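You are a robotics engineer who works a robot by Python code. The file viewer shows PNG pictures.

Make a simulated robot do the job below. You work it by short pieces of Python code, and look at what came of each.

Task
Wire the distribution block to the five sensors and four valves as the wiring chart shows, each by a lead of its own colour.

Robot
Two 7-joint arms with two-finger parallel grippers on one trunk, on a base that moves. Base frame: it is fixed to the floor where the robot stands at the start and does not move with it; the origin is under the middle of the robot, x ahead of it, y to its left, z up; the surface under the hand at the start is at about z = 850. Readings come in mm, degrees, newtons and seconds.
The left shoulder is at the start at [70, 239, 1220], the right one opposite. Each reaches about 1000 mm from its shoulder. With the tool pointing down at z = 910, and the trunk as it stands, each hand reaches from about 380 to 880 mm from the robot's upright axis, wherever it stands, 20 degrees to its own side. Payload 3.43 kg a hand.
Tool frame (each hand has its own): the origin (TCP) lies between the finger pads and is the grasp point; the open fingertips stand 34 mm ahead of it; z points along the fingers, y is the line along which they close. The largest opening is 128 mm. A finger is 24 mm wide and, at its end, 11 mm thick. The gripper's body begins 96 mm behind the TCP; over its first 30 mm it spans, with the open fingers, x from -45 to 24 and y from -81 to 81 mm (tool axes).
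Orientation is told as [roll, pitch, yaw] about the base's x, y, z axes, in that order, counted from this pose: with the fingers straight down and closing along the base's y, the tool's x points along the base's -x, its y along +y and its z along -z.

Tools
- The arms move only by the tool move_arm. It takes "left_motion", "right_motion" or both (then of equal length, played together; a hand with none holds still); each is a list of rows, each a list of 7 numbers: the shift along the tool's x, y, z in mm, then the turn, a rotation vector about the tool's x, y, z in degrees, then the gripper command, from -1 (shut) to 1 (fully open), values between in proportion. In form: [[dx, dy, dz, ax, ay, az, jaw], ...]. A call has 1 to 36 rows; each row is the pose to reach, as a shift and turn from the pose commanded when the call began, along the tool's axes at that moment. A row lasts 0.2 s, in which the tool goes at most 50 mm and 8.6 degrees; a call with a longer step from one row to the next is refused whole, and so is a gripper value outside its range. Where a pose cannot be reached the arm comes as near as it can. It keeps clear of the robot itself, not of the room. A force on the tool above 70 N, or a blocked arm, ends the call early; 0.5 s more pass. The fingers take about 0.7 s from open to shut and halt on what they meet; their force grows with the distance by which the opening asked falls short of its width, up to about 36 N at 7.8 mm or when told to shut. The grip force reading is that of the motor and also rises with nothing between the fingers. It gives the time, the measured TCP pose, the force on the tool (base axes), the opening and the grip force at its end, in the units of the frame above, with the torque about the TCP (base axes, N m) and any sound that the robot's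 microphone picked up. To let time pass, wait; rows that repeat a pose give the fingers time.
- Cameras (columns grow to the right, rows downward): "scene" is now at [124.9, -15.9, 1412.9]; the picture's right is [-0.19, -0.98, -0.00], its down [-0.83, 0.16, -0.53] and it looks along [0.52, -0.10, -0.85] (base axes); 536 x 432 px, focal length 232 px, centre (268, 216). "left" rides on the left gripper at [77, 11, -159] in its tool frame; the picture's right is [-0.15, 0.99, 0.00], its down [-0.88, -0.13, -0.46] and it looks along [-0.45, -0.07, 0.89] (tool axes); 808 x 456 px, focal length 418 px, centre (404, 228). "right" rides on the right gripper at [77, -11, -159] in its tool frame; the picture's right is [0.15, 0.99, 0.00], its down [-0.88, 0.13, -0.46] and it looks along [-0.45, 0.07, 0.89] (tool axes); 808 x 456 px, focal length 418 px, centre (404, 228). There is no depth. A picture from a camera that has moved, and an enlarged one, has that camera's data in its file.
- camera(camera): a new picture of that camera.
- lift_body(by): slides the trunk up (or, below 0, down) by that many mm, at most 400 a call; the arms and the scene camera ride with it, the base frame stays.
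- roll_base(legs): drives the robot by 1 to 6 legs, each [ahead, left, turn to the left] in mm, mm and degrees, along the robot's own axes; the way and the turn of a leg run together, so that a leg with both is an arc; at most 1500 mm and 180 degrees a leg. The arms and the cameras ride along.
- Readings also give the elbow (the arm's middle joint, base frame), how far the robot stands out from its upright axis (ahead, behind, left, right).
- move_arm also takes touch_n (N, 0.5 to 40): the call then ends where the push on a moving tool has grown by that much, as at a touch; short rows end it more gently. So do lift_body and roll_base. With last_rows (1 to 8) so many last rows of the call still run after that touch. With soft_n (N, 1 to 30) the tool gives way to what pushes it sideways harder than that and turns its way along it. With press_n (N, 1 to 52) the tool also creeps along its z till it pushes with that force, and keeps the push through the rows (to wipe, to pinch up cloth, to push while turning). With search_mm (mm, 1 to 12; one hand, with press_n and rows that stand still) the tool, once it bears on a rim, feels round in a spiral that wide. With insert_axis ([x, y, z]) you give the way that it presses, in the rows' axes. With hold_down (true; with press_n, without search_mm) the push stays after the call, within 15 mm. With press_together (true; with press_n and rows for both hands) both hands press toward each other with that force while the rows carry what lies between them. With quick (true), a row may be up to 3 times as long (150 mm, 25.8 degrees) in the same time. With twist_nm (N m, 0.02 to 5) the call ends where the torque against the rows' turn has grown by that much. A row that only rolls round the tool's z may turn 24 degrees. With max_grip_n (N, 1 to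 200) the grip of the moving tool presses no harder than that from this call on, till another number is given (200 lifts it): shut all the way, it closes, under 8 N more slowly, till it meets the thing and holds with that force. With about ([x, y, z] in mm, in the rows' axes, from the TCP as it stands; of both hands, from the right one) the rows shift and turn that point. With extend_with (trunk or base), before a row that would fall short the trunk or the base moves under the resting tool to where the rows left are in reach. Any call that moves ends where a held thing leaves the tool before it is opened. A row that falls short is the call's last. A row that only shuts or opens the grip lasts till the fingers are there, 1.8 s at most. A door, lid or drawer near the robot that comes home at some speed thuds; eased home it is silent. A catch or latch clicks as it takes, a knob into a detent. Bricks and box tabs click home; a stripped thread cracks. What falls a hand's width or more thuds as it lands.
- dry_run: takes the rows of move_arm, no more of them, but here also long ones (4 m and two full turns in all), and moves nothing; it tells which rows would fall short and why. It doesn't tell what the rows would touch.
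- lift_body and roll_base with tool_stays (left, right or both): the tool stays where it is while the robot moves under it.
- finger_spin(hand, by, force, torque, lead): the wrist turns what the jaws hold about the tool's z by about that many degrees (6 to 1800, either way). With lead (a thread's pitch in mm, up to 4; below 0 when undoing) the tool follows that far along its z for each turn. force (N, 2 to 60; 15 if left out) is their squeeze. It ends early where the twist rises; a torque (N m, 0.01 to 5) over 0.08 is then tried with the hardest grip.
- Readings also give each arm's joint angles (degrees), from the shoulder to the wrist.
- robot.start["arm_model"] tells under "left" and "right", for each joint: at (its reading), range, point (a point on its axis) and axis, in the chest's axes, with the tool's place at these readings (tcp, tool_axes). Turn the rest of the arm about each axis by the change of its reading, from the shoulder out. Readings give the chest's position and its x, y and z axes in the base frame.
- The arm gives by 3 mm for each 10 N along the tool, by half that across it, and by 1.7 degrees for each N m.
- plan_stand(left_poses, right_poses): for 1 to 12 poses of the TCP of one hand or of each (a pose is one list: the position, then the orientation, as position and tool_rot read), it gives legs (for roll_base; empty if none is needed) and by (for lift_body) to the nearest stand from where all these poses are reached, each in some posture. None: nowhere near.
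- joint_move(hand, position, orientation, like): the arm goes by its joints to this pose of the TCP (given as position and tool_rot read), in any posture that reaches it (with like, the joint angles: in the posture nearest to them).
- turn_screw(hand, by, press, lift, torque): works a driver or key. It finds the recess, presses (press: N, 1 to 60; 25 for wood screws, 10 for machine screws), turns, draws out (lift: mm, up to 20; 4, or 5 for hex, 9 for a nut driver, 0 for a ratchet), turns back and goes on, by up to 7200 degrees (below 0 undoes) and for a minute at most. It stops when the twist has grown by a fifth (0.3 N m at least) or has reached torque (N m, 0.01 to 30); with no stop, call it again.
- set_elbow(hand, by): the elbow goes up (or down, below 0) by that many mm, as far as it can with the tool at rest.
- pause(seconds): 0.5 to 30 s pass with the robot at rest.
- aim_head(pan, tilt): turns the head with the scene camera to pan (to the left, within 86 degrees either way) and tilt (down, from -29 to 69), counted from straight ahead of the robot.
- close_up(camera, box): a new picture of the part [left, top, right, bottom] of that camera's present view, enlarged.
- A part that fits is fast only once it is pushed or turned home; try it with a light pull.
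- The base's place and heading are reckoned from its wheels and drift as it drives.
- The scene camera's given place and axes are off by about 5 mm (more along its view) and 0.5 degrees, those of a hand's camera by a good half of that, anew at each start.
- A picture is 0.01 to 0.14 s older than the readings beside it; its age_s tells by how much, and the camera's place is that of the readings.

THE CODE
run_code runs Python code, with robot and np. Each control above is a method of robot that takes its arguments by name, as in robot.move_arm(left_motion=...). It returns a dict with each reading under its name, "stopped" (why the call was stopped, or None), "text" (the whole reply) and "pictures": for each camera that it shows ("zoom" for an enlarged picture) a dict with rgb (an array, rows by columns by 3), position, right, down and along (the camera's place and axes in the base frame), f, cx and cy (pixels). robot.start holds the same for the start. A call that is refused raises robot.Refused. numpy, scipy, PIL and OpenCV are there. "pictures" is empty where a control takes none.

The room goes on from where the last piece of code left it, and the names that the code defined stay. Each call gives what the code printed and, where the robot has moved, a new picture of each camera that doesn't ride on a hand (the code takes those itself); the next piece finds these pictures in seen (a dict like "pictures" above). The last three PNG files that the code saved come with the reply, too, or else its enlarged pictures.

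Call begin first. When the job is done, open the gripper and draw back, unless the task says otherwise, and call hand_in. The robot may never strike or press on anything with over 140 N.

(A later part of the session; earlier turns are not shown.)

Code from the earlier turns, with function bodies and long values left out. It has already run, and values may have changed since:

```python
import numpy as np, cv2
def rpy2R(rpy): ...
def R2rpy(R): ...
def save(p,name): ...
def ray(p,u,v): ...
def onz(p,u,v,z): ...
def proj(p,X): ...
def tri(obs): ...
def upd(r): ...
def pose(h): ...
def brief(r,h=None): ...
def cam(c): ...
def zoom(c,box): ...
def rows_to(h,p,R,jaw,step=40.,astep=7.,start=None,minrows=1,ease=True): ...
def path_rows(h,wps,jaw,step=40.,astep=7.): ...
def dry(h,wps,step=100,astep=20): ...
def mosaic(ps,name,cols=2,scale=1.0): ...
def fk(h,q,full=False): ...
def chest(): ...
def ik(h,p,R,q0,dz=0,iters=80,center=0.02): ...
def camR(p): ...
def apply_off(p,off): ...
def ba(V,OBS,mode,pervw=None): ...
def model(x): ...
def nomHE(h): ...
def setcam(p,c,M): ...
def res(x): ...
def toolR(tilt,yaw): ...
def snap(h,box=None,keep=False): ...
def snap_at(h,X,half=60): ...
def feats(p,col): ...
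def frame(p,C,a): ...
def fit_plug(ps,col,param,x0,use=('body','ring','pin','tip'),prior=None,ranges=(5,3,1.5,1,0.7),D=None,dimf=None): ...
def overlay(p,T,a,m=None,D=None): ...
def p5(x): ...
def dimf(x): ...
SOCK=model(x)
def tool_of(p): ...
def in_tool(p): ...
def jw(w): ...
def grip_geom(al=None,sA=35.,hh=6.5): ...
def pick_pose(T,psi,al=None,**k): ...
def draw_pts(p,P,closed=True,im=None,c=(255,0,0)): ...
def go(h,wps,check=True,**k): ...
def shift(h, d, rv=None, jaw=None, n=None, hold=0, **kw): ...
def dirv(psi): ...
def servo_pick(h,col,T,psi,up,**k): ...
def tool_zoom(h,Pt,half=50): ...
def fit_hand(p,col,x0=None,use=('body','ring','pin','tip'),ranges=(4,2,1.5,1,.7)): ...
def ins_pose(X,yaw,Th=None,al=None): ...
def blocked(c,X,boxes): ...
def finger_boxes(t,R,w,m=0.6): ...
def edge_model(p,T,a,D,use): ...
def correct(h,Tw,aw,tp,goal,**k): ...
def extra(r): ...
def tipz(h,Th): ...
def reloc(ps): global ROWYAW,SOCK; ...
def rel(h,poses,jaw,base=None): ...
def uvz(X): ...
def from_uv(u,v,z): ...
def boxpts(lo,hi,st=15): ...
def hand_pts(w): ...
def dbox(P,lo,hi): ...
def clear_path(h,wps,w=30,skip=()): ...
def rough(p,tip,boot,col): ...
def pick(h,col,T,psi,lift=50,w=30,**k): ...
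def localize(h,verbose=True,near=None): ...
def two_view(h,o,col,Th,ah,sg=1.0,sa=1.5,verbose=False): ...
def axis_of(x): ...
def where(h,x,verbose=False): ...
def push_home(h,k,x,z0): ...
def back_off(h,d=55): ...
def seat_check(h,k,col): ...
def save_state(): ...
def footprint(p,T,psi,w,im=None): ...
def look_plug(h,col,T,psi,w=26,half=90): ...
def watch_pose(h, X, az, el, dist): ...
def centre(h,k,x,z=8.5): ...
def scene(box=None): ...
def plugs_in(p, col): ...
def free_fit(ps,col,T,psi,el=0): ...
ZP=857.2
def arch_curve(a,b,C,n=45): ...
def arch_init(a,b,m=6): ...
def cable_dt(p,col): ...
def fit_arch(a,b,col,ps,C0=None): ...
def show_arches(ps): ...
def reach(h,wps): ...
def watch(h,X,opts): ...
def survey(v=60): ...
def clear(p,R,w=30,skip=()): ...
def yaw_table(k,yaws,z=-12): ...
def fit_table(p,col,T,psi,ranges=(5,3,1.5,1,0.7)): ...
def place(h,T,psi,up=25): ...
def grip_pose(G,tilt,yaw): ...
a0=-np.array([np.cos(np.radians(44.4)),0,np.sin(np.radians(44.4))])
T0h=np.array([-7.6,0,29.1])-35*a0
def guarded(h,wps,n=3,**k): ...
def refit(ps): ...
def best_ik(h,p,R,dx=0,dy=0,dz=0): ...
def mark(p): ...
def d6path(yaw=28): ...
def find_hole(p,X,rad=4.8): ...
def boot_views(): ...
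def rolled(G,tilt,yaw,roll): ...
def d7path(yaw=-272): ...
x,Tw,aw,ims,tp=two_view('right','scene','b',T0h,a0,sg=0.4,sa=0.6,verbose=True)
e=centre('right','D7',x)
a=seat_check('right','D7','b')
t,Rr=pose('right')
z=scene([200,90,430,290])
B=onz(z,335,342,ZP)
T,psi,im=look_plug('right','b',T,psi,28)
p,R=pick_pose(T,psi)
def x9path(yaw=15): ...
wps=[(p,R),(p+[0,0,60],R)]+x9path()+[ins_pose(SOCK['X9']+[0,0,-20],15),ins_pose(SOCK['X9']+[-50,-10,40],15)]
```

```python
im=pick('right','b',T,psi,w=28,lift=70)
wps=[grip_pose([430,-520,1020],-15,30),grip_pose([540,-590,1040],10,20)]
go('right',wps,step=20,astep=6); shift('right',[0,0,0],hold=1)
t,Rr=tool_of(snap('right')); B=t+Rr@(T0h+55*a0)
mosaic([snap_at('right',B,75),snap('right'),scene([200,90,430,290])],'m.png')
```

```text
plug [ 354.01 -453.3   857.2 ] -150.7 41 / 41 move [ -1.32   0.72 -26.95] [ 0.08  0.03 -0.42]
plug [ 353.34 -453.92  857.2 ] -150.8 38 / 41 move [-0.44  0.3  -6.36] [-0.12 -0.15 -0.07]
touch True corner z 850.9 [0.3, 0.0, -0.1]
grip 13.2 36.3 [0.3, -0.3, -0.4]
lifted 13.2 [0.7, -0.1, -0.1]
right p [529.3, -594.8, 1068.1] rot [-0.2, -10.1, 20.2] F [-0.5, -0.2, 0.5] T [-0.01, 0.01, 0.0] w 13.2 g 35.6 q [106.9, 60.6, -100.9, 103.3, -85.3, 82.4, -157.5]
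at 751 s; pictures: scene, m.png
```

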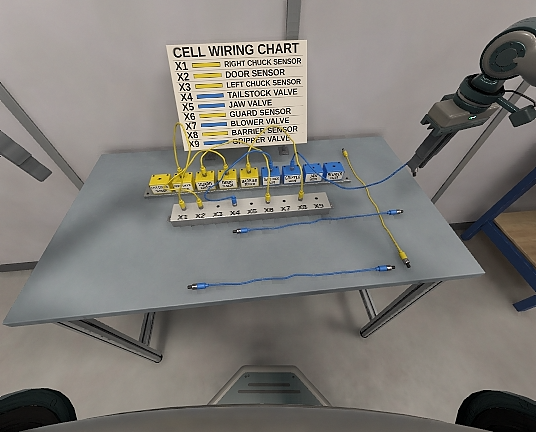

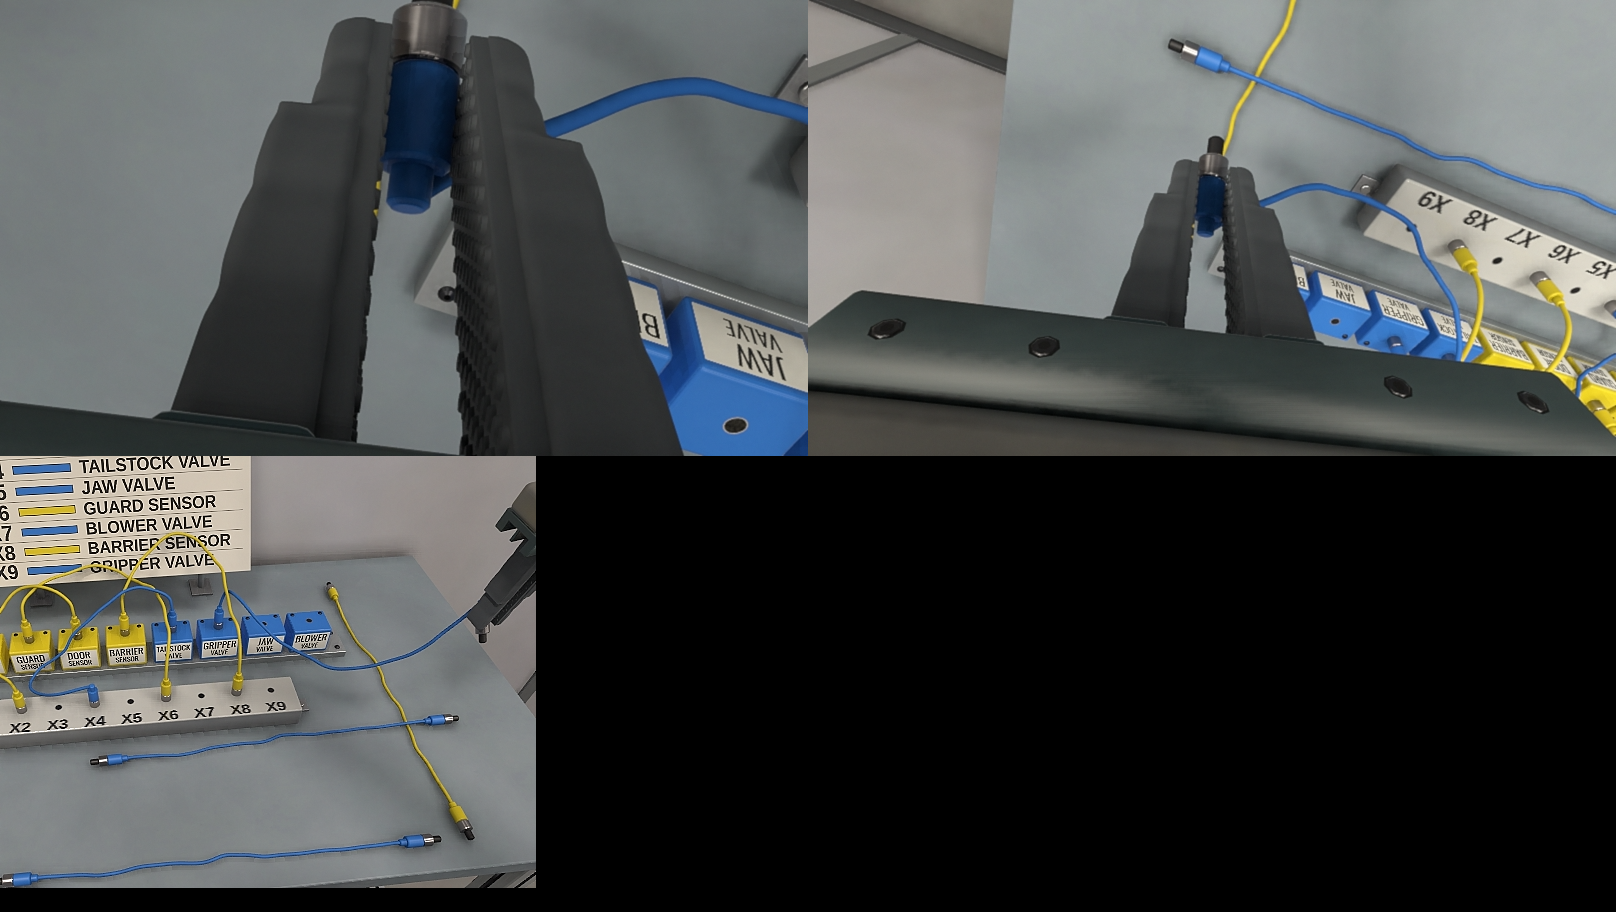

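```python
wps=[ins_pose(from_uv(-45,-400,965),15),ins_pose(from_uv(-70,-330,935),15),ins_pose(from_uv(-125,-270,925),15),ins_pose(SOCK['X9']+[0,0,30],15)]
print(reach('right',wps),clear_path('right',wps,14))
o=[]
for w_ in wps:
    go('right',[w_],step=15,astep=5,quiet=True); shift('right',[0,0,0],hold=1); o.append(snap('right'))
mosaic(o+[scene([200,90,430,290])],'m.png')
```

```text
True {'fblock': 48, 'fplug': 30, 'fX8': 22}
at 760 s; pictures: scene, m.png
```

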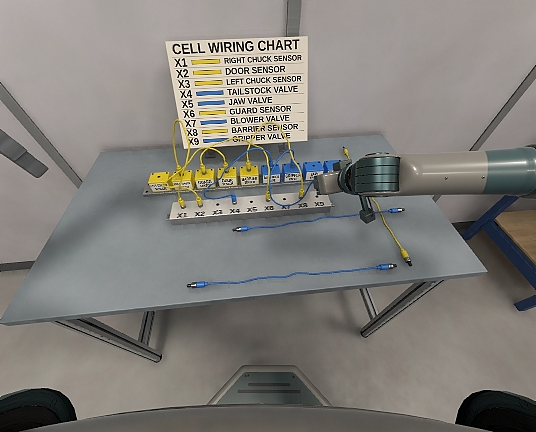

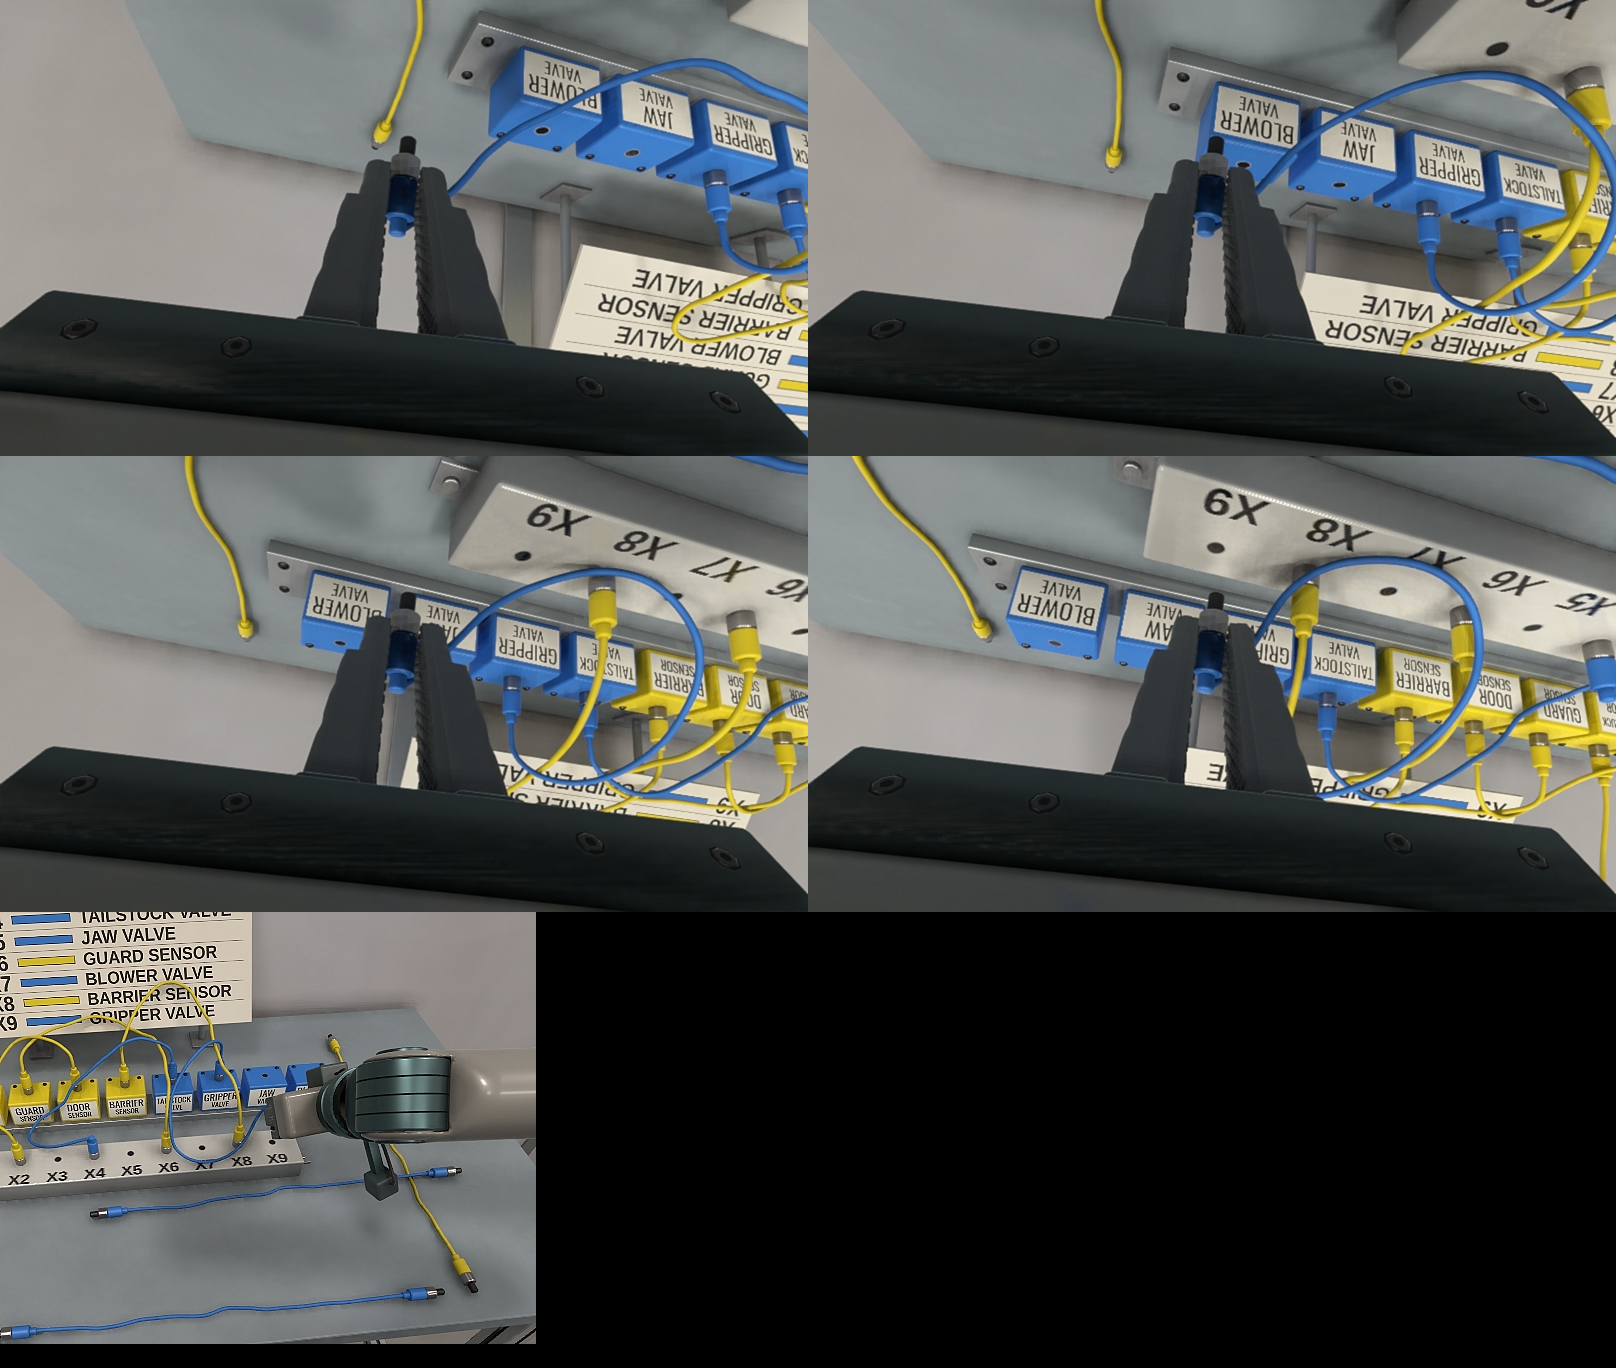

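```python
guarded('right',[ins_pose(SOCK['X9']+[0,0,15],15)]); shift('right',[0,0,0],hold=1)
watch('left',SOCK['X9']+[0,0,20],[(140,30,520),(135,35,560),(130,40,580)])
x,Tw,aw,ims,tp=two_view('right','left','b',T0h,a0,sg=0.4,sa=0.6,verbose=True); print(Tw-SOCK['X9'])
mosaic(ims+[snap('right'),snap_at('left',SOCK['X8']+[0,0,20],150)],'m.png')
```

```text
watch left 130 40 580 [ 364.19 -139.62 1169.24]
loc right ['X5', 'X7', 'X9', 'D9'] [ 0.14  0.11 -0.65 -0.04 -0.03  0.02] rms 0.03
loc left ['X5', 'X7', 'X9', 'D9'] [ 0.84 -0.26 -0.21  0.11  0.11  0.04] rms 0.03
in hand [17.86  0.32 53.61 43.81  1.51] G [-7.39 -0.6  29.39] 44 / 48 0.08 world [ 566.5  -365.18  896.77] [ 1.9 -1.3]
[-0.08  0.25 14.43]
at 765 s; pictures: scene, m.png
```

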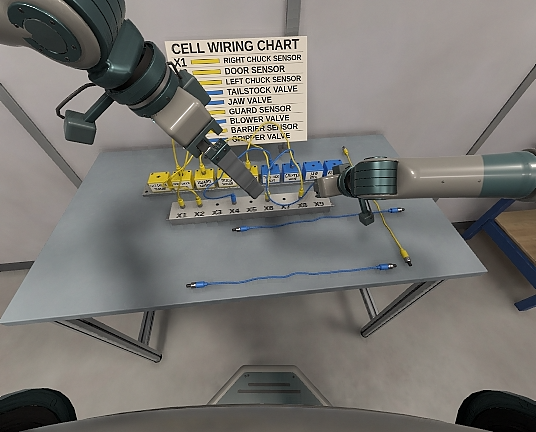

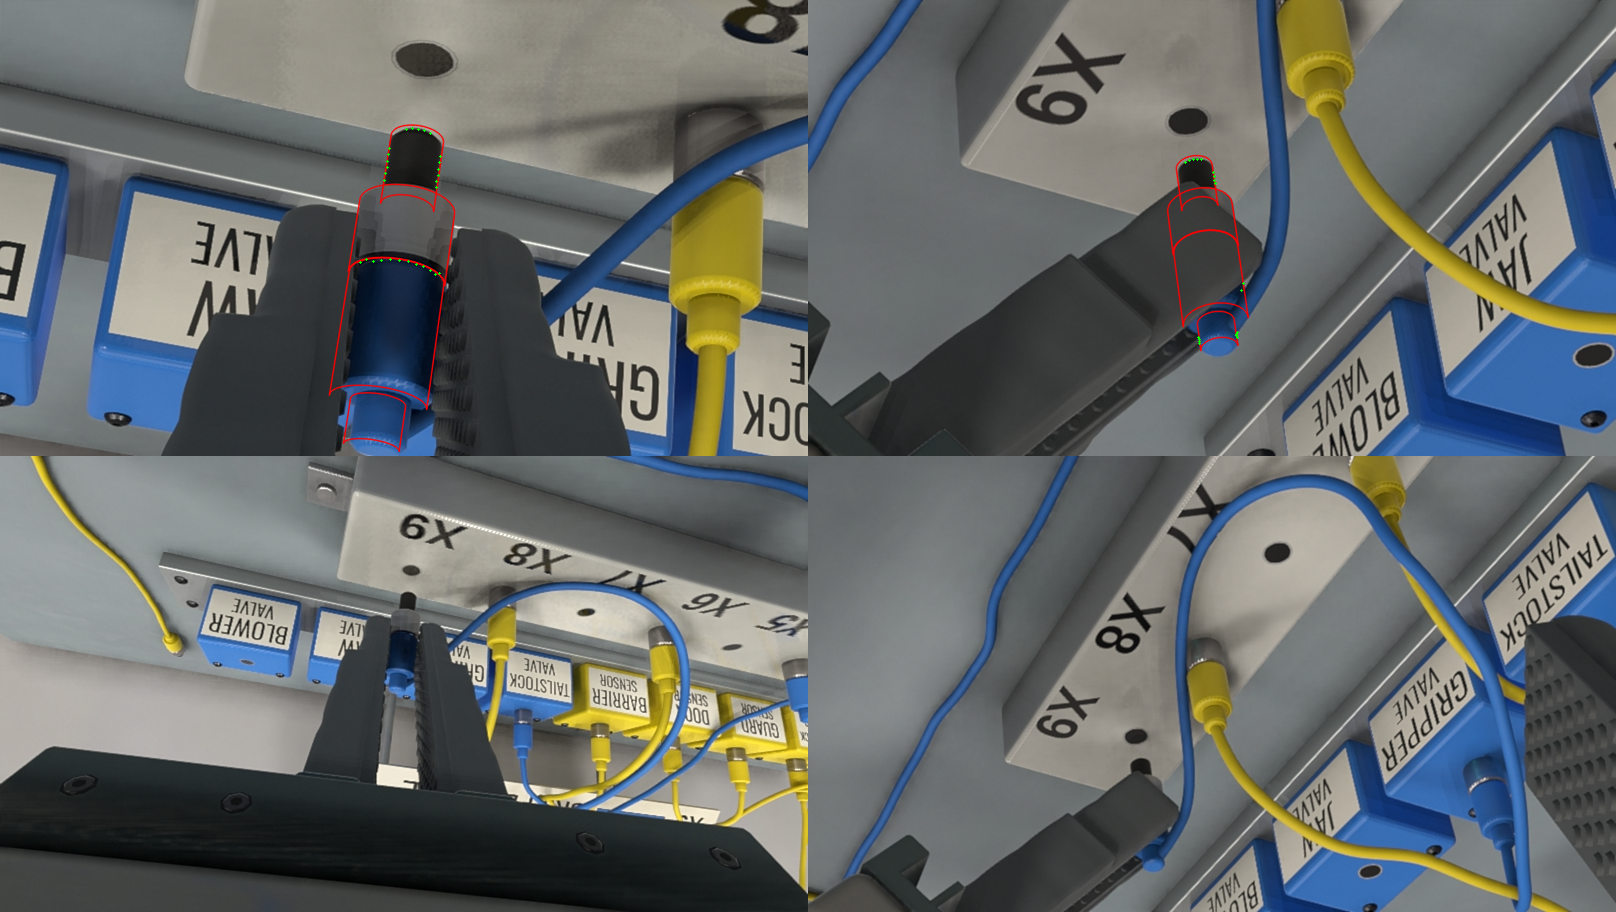

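```python
x[4]=0.15; x[3]=44.2
e=centre('right','X9',x)
push_home('right','X9',x,e[2])
t,Rr=pose('right'); guarded('right',[(t-Rr[:,2]*50,Rr)]); shift('right',[0,0,0],hold=1)
a=seat_check('right','X9','b'); b=snap_at('left',SOCK['X8']+[0,0,20],150)
go('right',[(np.array([470,-450,1100.]),toolR(20,0)),(np.array([450,-600,1150.]),toolR(0,-20))],quiet=True)
go('left',[(np.array([380,150,1180.]),toolR(10,-20))],quiet=True)
mosaic([a,b,scene([200,90,430,290]),scene([230,120,340,220])],'m.png')
```

```text
off [ 0.42 -0.22  9.61] [-0.   0.2] holes 3
fed [ 0.16  0.2  -1.81] [-1.4, -0.8, 1.9] None None
  push [ 0.68  0.54 -3.32] [-2.35, -1.05, 3.14] 
  push [-0.15 -0.17 -4.78] [-1.11, -0.46, 2.89] 
  push [ 0.44  0.43 -6.22] [-2.61, -1.57, 5.85] 
  push [ 0.85  0.65 -6.75] [-1.65, -0.69, 7.96] 
  push [ 0.15 -0.1  -7.32] [-1.26, -1.11, 11.0] 
  push [  0.32   0.25 -10.28] [-1.6, -0.28, 10.52] 
  push [  0.6    0.5  -12.04] [-2.93, -1.95, 9.31] snap
  push [ -0.59  -0.55 -11.37] [-3.57, -1.39, 13.0] 
pull [0.06, 0.8, -4.51] depth [  0.75   0.72 -12.24]
at 787 s; pictures: scene, m.png
```

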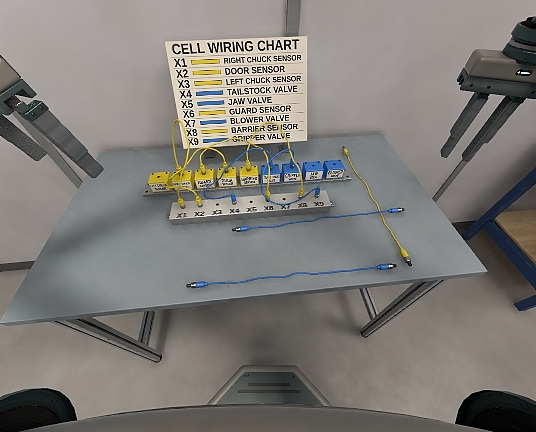

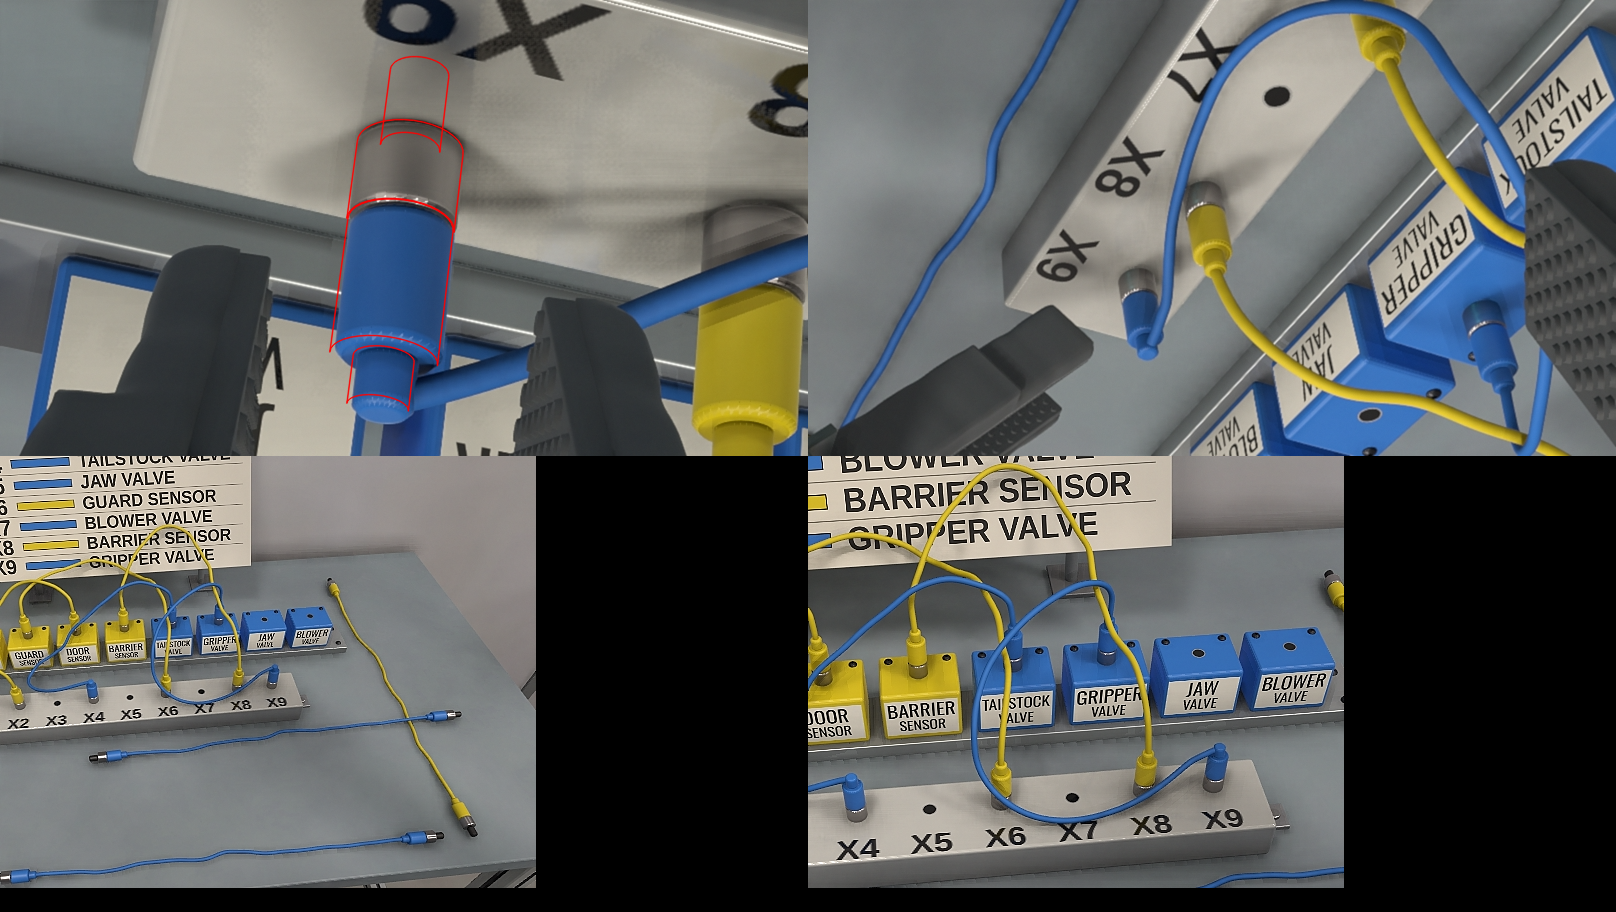

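```python
z=scene([200,90,430,290]); T=onz(z,443,379,ZP); B=onz(z,403,381,ZP); psi=np.degrees(np.arctan2(*(T-B)[1::-1])); print(T,psi)
p,R=pick_pose(T,psi)
def d8path(yaw=-272):
    return [grip_pose([420,-560,1000],-25,-262),grip_pose([560,-500,1080],15,-266),ins_pose(from_uv(-20,-300,1000),yaw),ins_pose(from_uv(0,-255,945),yaw),ins_pose(SOCK['D8']+[0,0,15],yaw)]
pre=[(np.array([450,-620,1150.]),toolR(0,-110)),(np.array([420,-600,1120.]),toolR(0,-200)),(np.array([360,-550,1050.]),toolR(-25,-255)),(p+[0,0,90],R)]
print(dry('right',pre+[(p,R),(p+[0,0,60],R)],step=120,astep=25)['text'],clear_path('right',pre+[(p,R)]))
print(dry('right',pre+[(p,R),(p+[0,0,60],R)]+d8path(),step=150,astep=30)['text'],clear_path('right',pre+[(p,R)]+d8path(),14))
```

```text
[ 339.14 -548.19  857.2 ] -86.61700414616035
right hand would fall short: row 12, 13, 14 (row 12: joint 6, 7 at its end (1 is at the shoulder); short by 50.0 mm and 24.0 degrees; another posture of the arm reaches the last pose; with extend_with the robot looks for a place from which the rows are in reach) {}
right hand would fall short: row 11, 12, 13, 14 (row 11: joint 6, 7 at its end (1 is at the shoulder); short by 50.0 mm and 24.0 degrees; another posture of the arm reaches the last pose; with extend_with the robot looks for a place from which the rows are in reach) {'fchart': 56, 'fdev': 33, 'fplug': 59}
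at 787 s; pictures: scene, 1408_zoom.png
```

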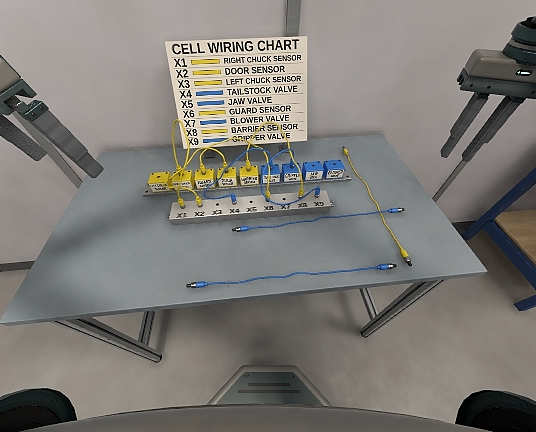

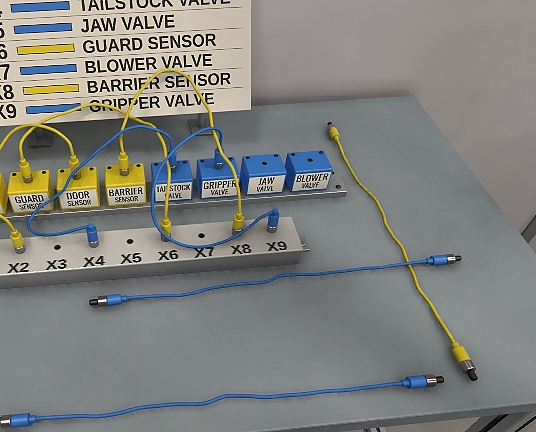

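```python
TBb=(T.copy(),psi)
pre=[(np.array([420,-560,1120.]),toolR(0,40)),(np.array([360,-540,1050.]),toolR(-25,85)),(p+[0,0,90],R)]
print(dry('right',pre+[(p,R),(p+[0,0,60],R)],step=120,astep=25)['text'])
print(best_ik('right',p,R),best_ik('left',p,R))
T=onz(z,461,258,ZP); B=onz(z,428,261,ZP); psi=np.degrees(np.arctan2(*(T-B)[1::-1])); print(T,psi)
p,R=pick_pose(T,psi)
pre=[(np.array([500,-620,1150.]),toolR(0,-110)),(np.array([520,-620,1120.]),toolR(0,-200)),(np.array([530,-620,1050.]),toolR(-25,-255)),(p+[0,0,90],R)]
print(dry('right',pre+[(p,R),(p+[0,0,60],R)],step=120,astep=25)['text'],clear_path('right',pre+[(p,R)]))
print(best_ik('right',p,R))
yaw_table('D8',[20,35,50,70,88])
```

```text
right hand would fall short: row 5, 6, 7 (row 5: joint 6, 7 at its end (1 is at the shoulder); short by 19.0 mm and 12.0 degrees; another posture of the arm reaches the last pose; with extend_with the robot looks for a place from which the rows are in reach)
(np.float64(5.584963026596768), array([  99.53,   21.93, -134.03,  128.68,  -98.52,   96.87, -166.42])) (np.float64(24.092086722632946), array([  65.27,    1.09,  -91.01,  104.9 , -128.74,   51.98,   20.58]))
[ 534.56 -640.99  857.2 ] -83.24299942654989
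every row is in reach {'bX8': 54}
(np.float64(11.78979457703332), array([  89.5 ,   36.54, -115.72,   98.99, -117.98,  103.21,  149.79]))
D8 20 {'fX8': 26, 'bX8': 11}
D8 35 {'bX8': 22}
D8 50 {'bX8': 38}
D8 70 {}
D8 88 {}
at 787 s; pictures: scene
```

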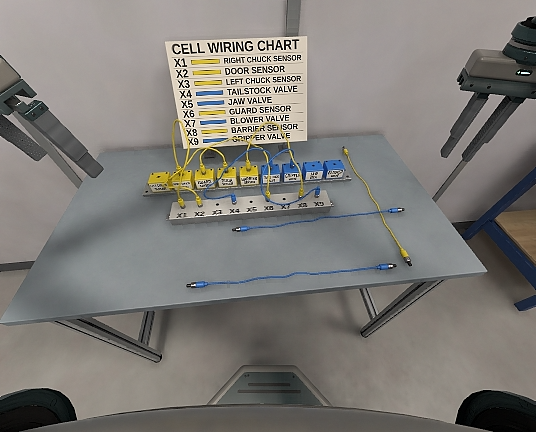

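```python
go('right',pre,jaw=jw(40)); shift('right',[0,0,0],hold=1)
T,psi,im=look_plug('right','b',T,psi,28); mosaic([snap('right'),im],'m.png')
p,R=pick_pose(T,psi)
def d8path(yaw=-272):
    return [grip_pose([470,-670,960],-20,-250),grip_pose([400,-680,960],-5,-235),grip_pose([480,-600,1080],10,-250),grip_pose([600,-500,1100],30,-266),ins_pose(from_uv(-10,-290,1000),yaw),ins_pose(from_uv(0,-250,945),yaw),ins_pose(SOCK['D8']+[0,0,15],yaw)]
wps=[(p,R),(p+[0,0,60],R)]+d8path()
print(dry('right',wps)['text'],clear_path('right',wps,14))
```

```text
right p [529.7, -591.6, 973.4] rot [0.5, 44.8, 97.1] F [0.7, 0.3, -0.3] T [0.02, 0.01, -0.01] w 40.0 g 0.1 q [103.1, 36.9, -120.6, 104.0, -108.4, 104.1, 148.6]
plug [ 533.77 -638.59  857.2 ] -82.7 38 / 41
every row is in reach {'fchart': 56, 'fdev': 33, 'fplug': 59, 'bX8': 55}
at 798 s; pictures: scene, m.png
```

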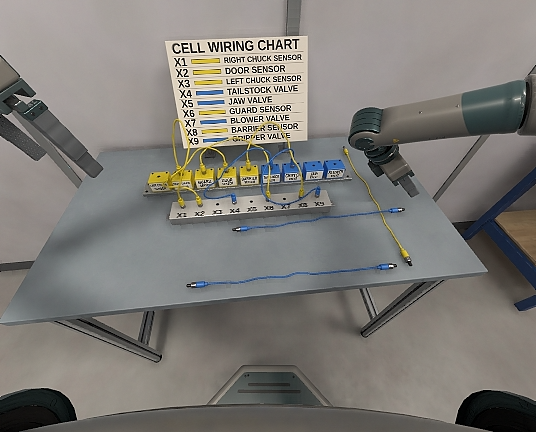

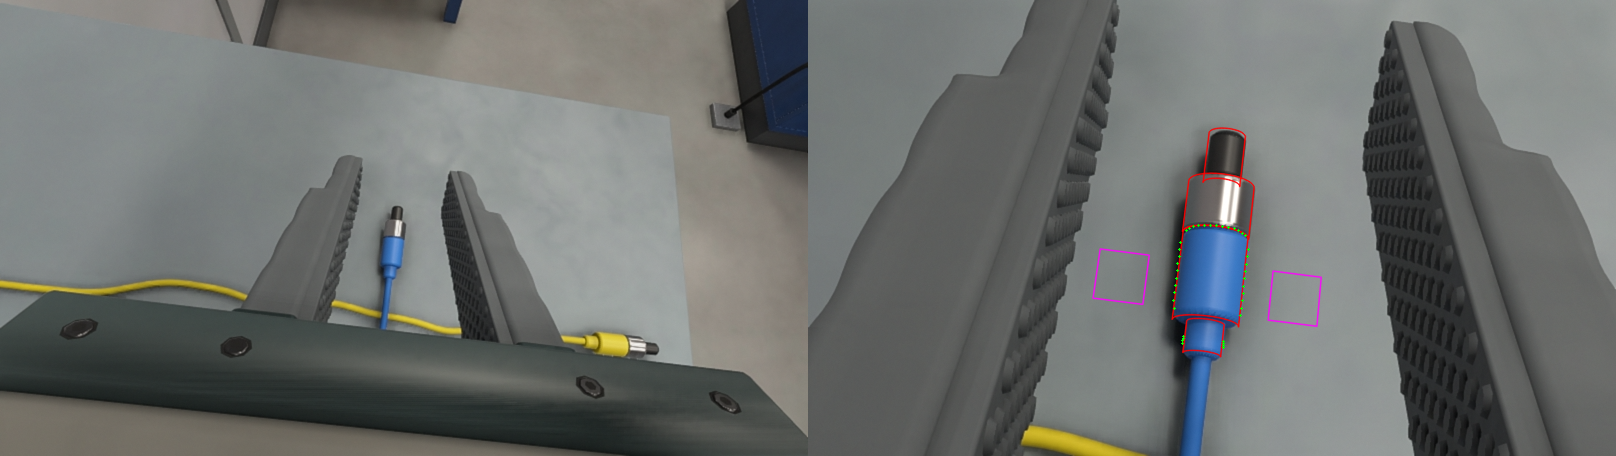

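```python
im=pick('right','b',T,psi,w=28,lift=60)
wps=d8path()
go('right',wps[:2],step=20,astep=6,quiet=True); a=scene([200,90,460,290])
go('right',wps[2:4],step=20,astep=6,quiet=True); b=scene([200,90,460,290])
guarded('right',wps[4:]); shift('right',[0,0,0],hold=1)
x,Tw,aw,ims,tp=two_view('right','scene','b',T0h,a0,sg=0.4,sa=0.6,verbose=True); print(Tw-SOCK['D8'])
mosaic([a,b]+ims+[snap('right'),scene([200,90,430,290])],'m.png')
```

```text
plug [ 534.64 -640.55  857.2 ] -82.8 38 / 41 move [  0.18  -0.09 -26.18] [ 0.13  0.04 -0.08]
plug [ 535.1  -640.51  857.2 ] -82.2 40 / 41 move [-1.37 -0.61 -5.21] [0.06 0.1  0.48]
touch True corner z 850.8 [-0.2, 0.7, -0.2]
grip 13.2 36.3 [0.0, -0.7, 1.2]
lifted 13.2 [-0.5, -0.1, 1.2]
loc right ['D8'] [-0.29  0.19  0.05 -0.02 -0.02 -0.01] rms 0.01
loc scene ['X5', 'X7', 'D8', 'D8', 'D9'] [ 3.17  3.83  6.17 -0.19 -0.48 -0.03] rms 0.02
in hand [18.32  0.4  53.92 44.61  1.15] G [-6.59 -0.31 29.34] 62 / 69 0.11 world [ 689.73 -365.45  922.61] [1.3 0.3]
[ 0.36  0.21 15.17]
at 824 s; pictures: scene, m.png
```

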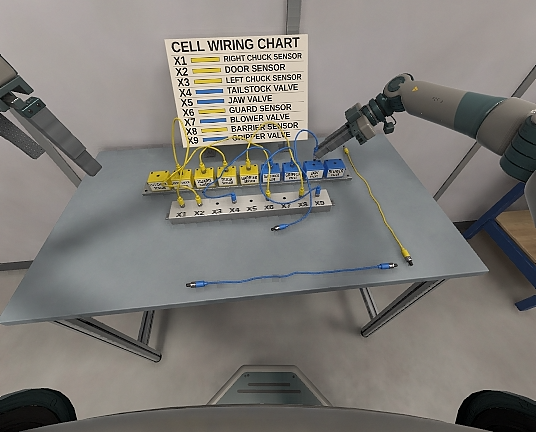

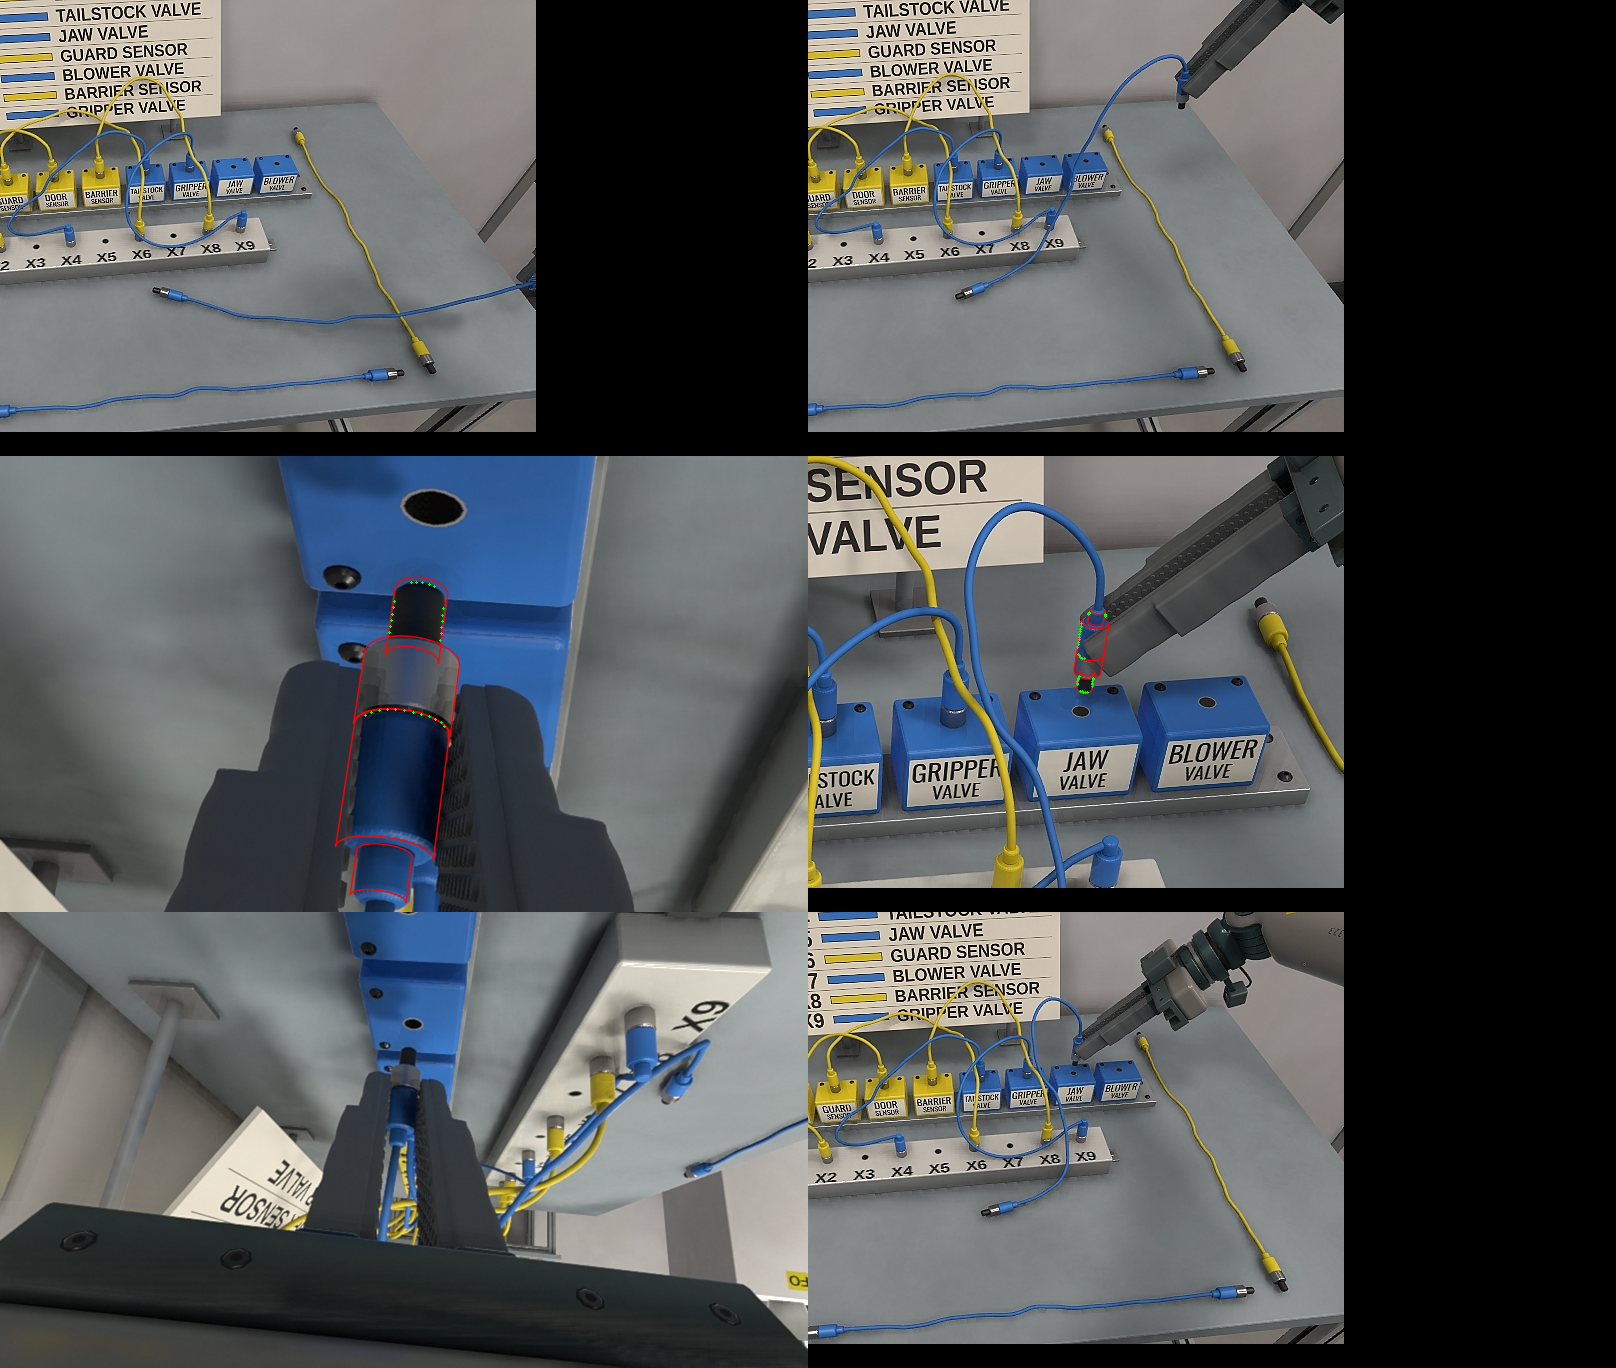

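```python
x[4]=0.25
e=centre('right','D8',x)
push_home('right','D8',x,e[2])
t,Rr=pose('right'); guarded('right',[(t-Rr[:,2]*50,Rr)]); shift('right',[0,0,0],hold=1)
a=seat_check('right','D8','b')
t,Rr=pose('right'); guarded('right',[(t-Rr[:,2]*50+np.array([0,-90,0]),Rr)])
go('right',[(np.array([600,-620,1170.]),toolR(10,-230)),(np.array([500,-640,1170.]),toolR(0,-130)),(np.array([450,-640,1170.]),toolR(0,-60))],quiet=True)
go('left',[(np.array([400,-200,1130.]),toolR(-5,-40))],quiet=True,jaw=1.0); shift('left',[0,0,0],hold=1)
pf,oh=localize('left')
mosaic([a,pf,scene([200,90,430,290])],'m.png')
```

```text
off [-0.55 -1.87  8.29] [ 0.  -0.1] holes 1
off [-0.38 -0.24  8.8 ] [-0.  -0.1] holes 2
fed [-0.19 -0.02 -2.02] [0.7, -1.2, 1.8] None None
  push [-0.25  0.32 -3.63] [1.56, -1.01, 3.61] 
  push [-0.18  0.16 -5.45] [0.65, -1.5, 3.85] 
  push [-0.21  0.18 -5.97] [-0.47, -1.44, 5.4] 
  push [-0.26  0.73 -7.16] [1.17, -1.55, 7.45] 
  push [-0.21  0.44 -7.57] [-0.76, -1.56, 10.08] 
  push [ -0.21   0.58 -10.67] [-0.67, -1.43, 10.37] snap
  push [ -0.17  -0.58 -11.24] [-1.07, -1.88, 8.34] 
  push [ -0.14  -0.52 -11.51] [-1.53, -1.73, 11.86] 
  push [ -0.09   0.   -11.85] [-1.88, -2.34, 14.91] 
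pull [-0.64, 1.02, -4.19] depth [ -0.15  -0.11 -11.8 ] 
loc left ['X3', 'X7'] [ 0.13 -0.31  0.28  0.07  0.01  0.  ] rms 0.05
at 859 s; pictures: scene, m.png
```

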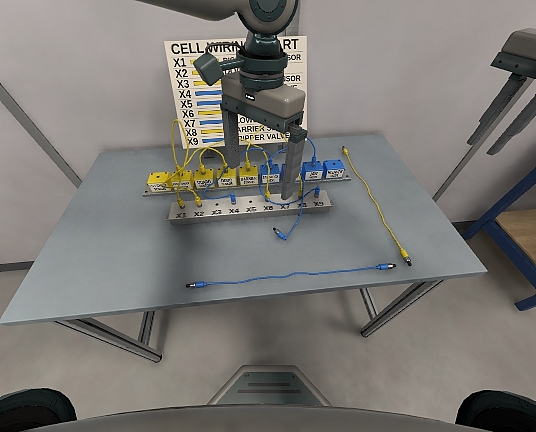

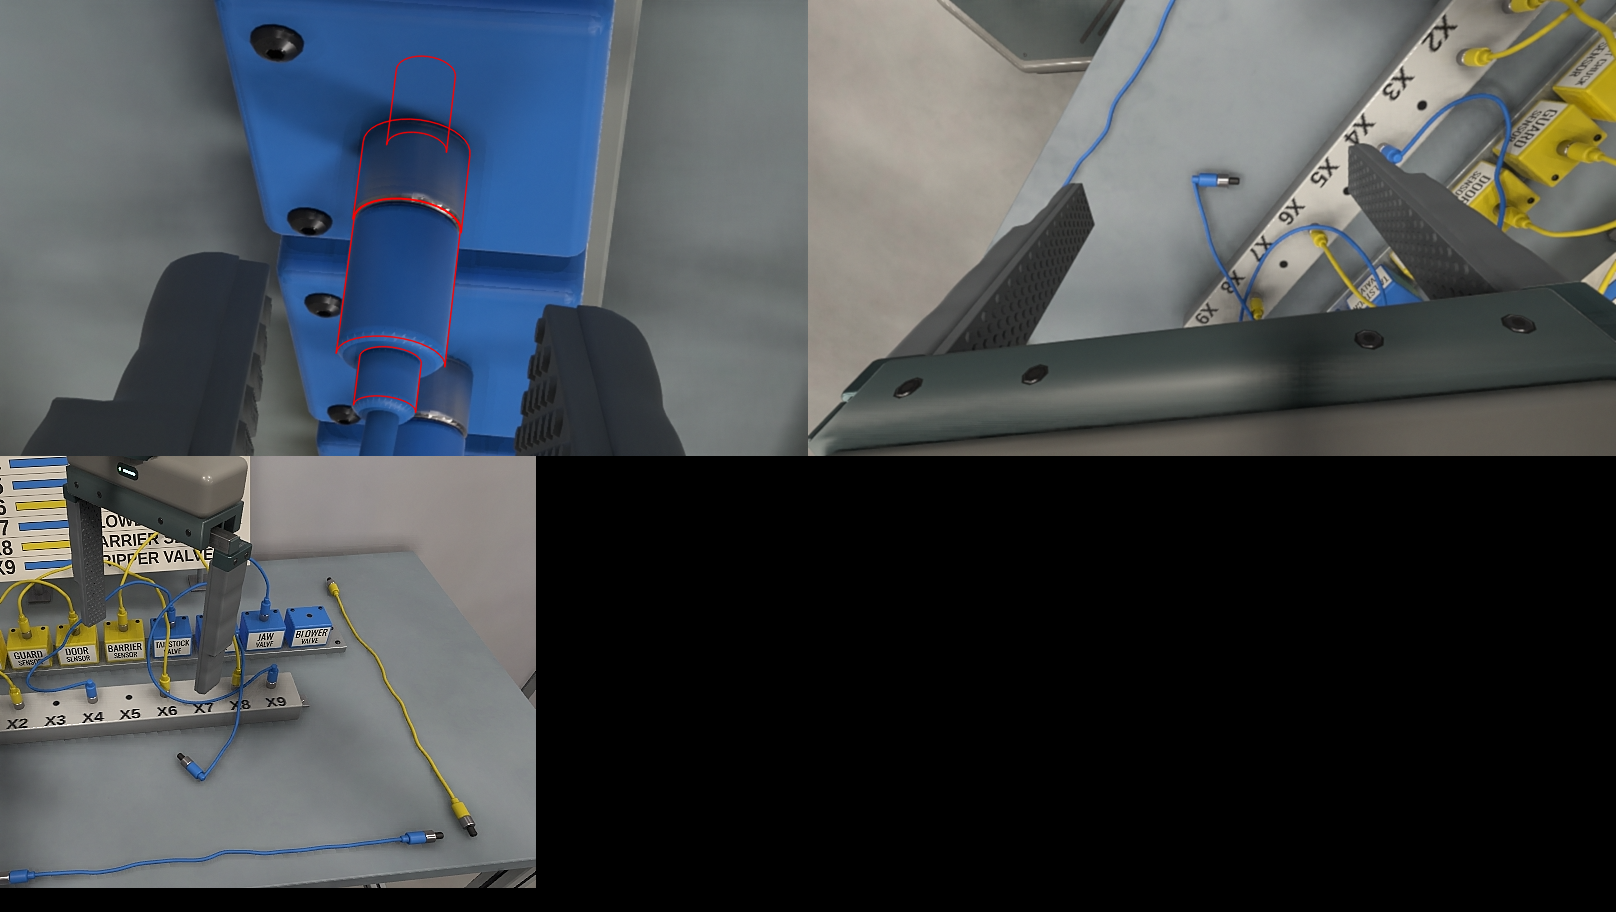

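```python
T,psi,im=rough(pf,(432,181),(385,180),'b'); p,R=pick_pose(T,psi)
go('left',[(np.array([380,150,1180.]),toolR(10,-20))],quiet=True)
pre=[(np.array([400,-420,1120.]),toolR(-15,-110)),(p+[0,0,90],R)]
def x5path(): return [grip_pose([380,-220,960],-40,-110),grip_pose([350,-170,1010],-25,-60),grip_pose([380,-100,1040],0,-20),grip_pose([440,-90,1040],30,0),ins_pose(SOCK['X5']+[-30,25,70],6),ins_pose(SOCK['X5']+[0,0,25],6)]
wps=pre+[(p,R),(p+[0,0,60],R)]+x5path()
print(dry('right',wps,step=120,astep=25)['text'],clear_path('right',wps,14))
go('right',pre,jaw=jw(40)); shift('right',[0,0,0],hold=1)
T,psi,im=look_plug('right','b',T,psi,26); mosaic([snap('right'),im],'m.png')
```

```text
plug [ 459.82 -231.02  857.2 ] 39.3 37 / 37
every row is in reach {'fblock': 43, 'fplug': 27, 'fX6': 29}
right p [420.7, -263.8, 973.0] rot [0.3, 44.9, -140.5] F [0.4, 0.7, 0.2] T [0.01, 0.01, -0.05] w 40.4 g 0.1 q [83.3, 39.8, -97.9, 141.8, -145.6, 69.4, 73.0]
plug [ 459.28 -229.72  857.2 ] 39.3 37 / 37
at 867 s; pictures: scene, m.png
```

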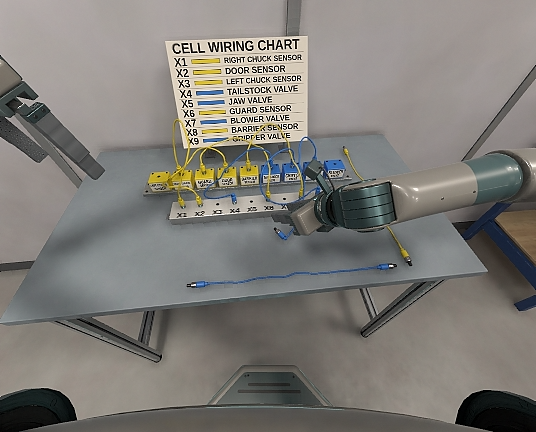

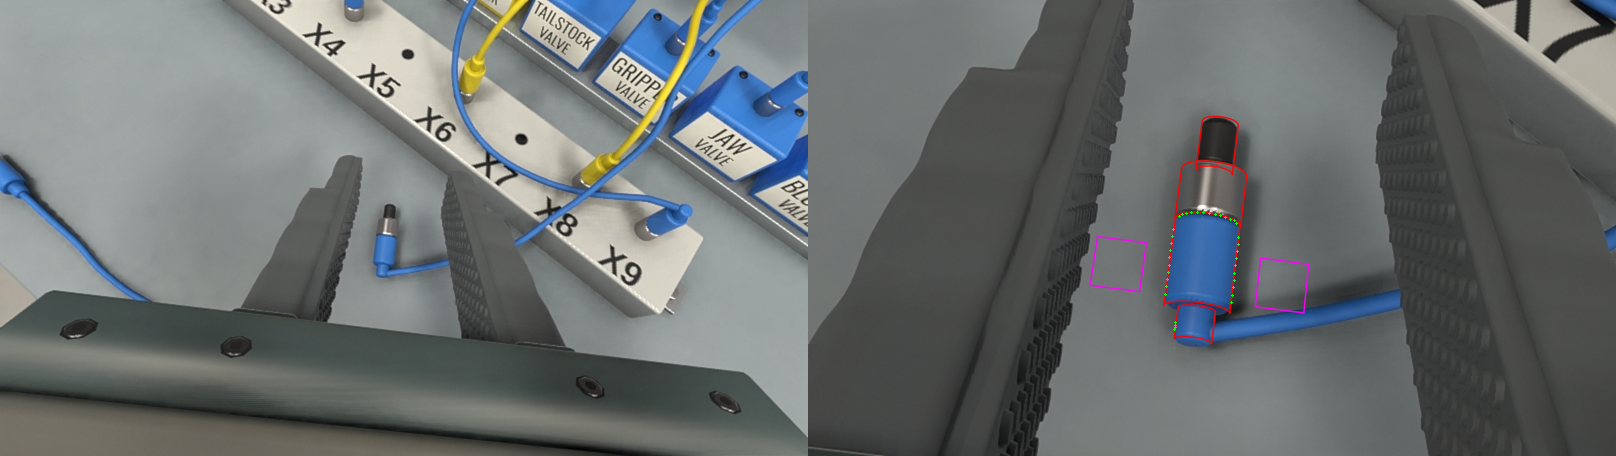

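```python
im=pick('right','b',T,psi,w=22,lift=50,sA=33.5)
wps=x5path(); o=[im]
go('right',wps[:3],step=20,astep=6,quiet=True); o.append(snap('right')); o.append(scene([160,90,390,290]))
go('right',wps[3:],step=15,astep=5,quiet=True); shift('right',[0,0,0],hold=1); o.append(snap('right'))
watch('left',SOCK['X5']+[0,0,20],[(115,30,520),(120,35,520),(125,35,560),(130,40,580)])
o.append(snap('left')); o.append(snap_at('left',SOCK['X6']+[0,0,30],170))
mosaic(o,'m.png')
```

```text
plug [ 457.97 -231.05  857.2 ] 39.3 37 / 37 move [ -3.74  -1.02 -26.28] [-0.33  0.07 -0.04]
plug [ 458.04 -230.26  857.2 ] 40.0 37 / 37 move [ 1.09 -1.84 -4.3 ] [ 0.25 -0.03  0.57]
touch True corner z 848.9 [0.0, 0.6, 0.7]
grip 13.4 36.1 [0.0, 0.0, -0.1]
lifted 13.4 [0.2, 0.8, -0.1]
watch left 125 35 560 [ 358.02   88.53 1130.34]
at 892 s; pictures: scene, m.png
```

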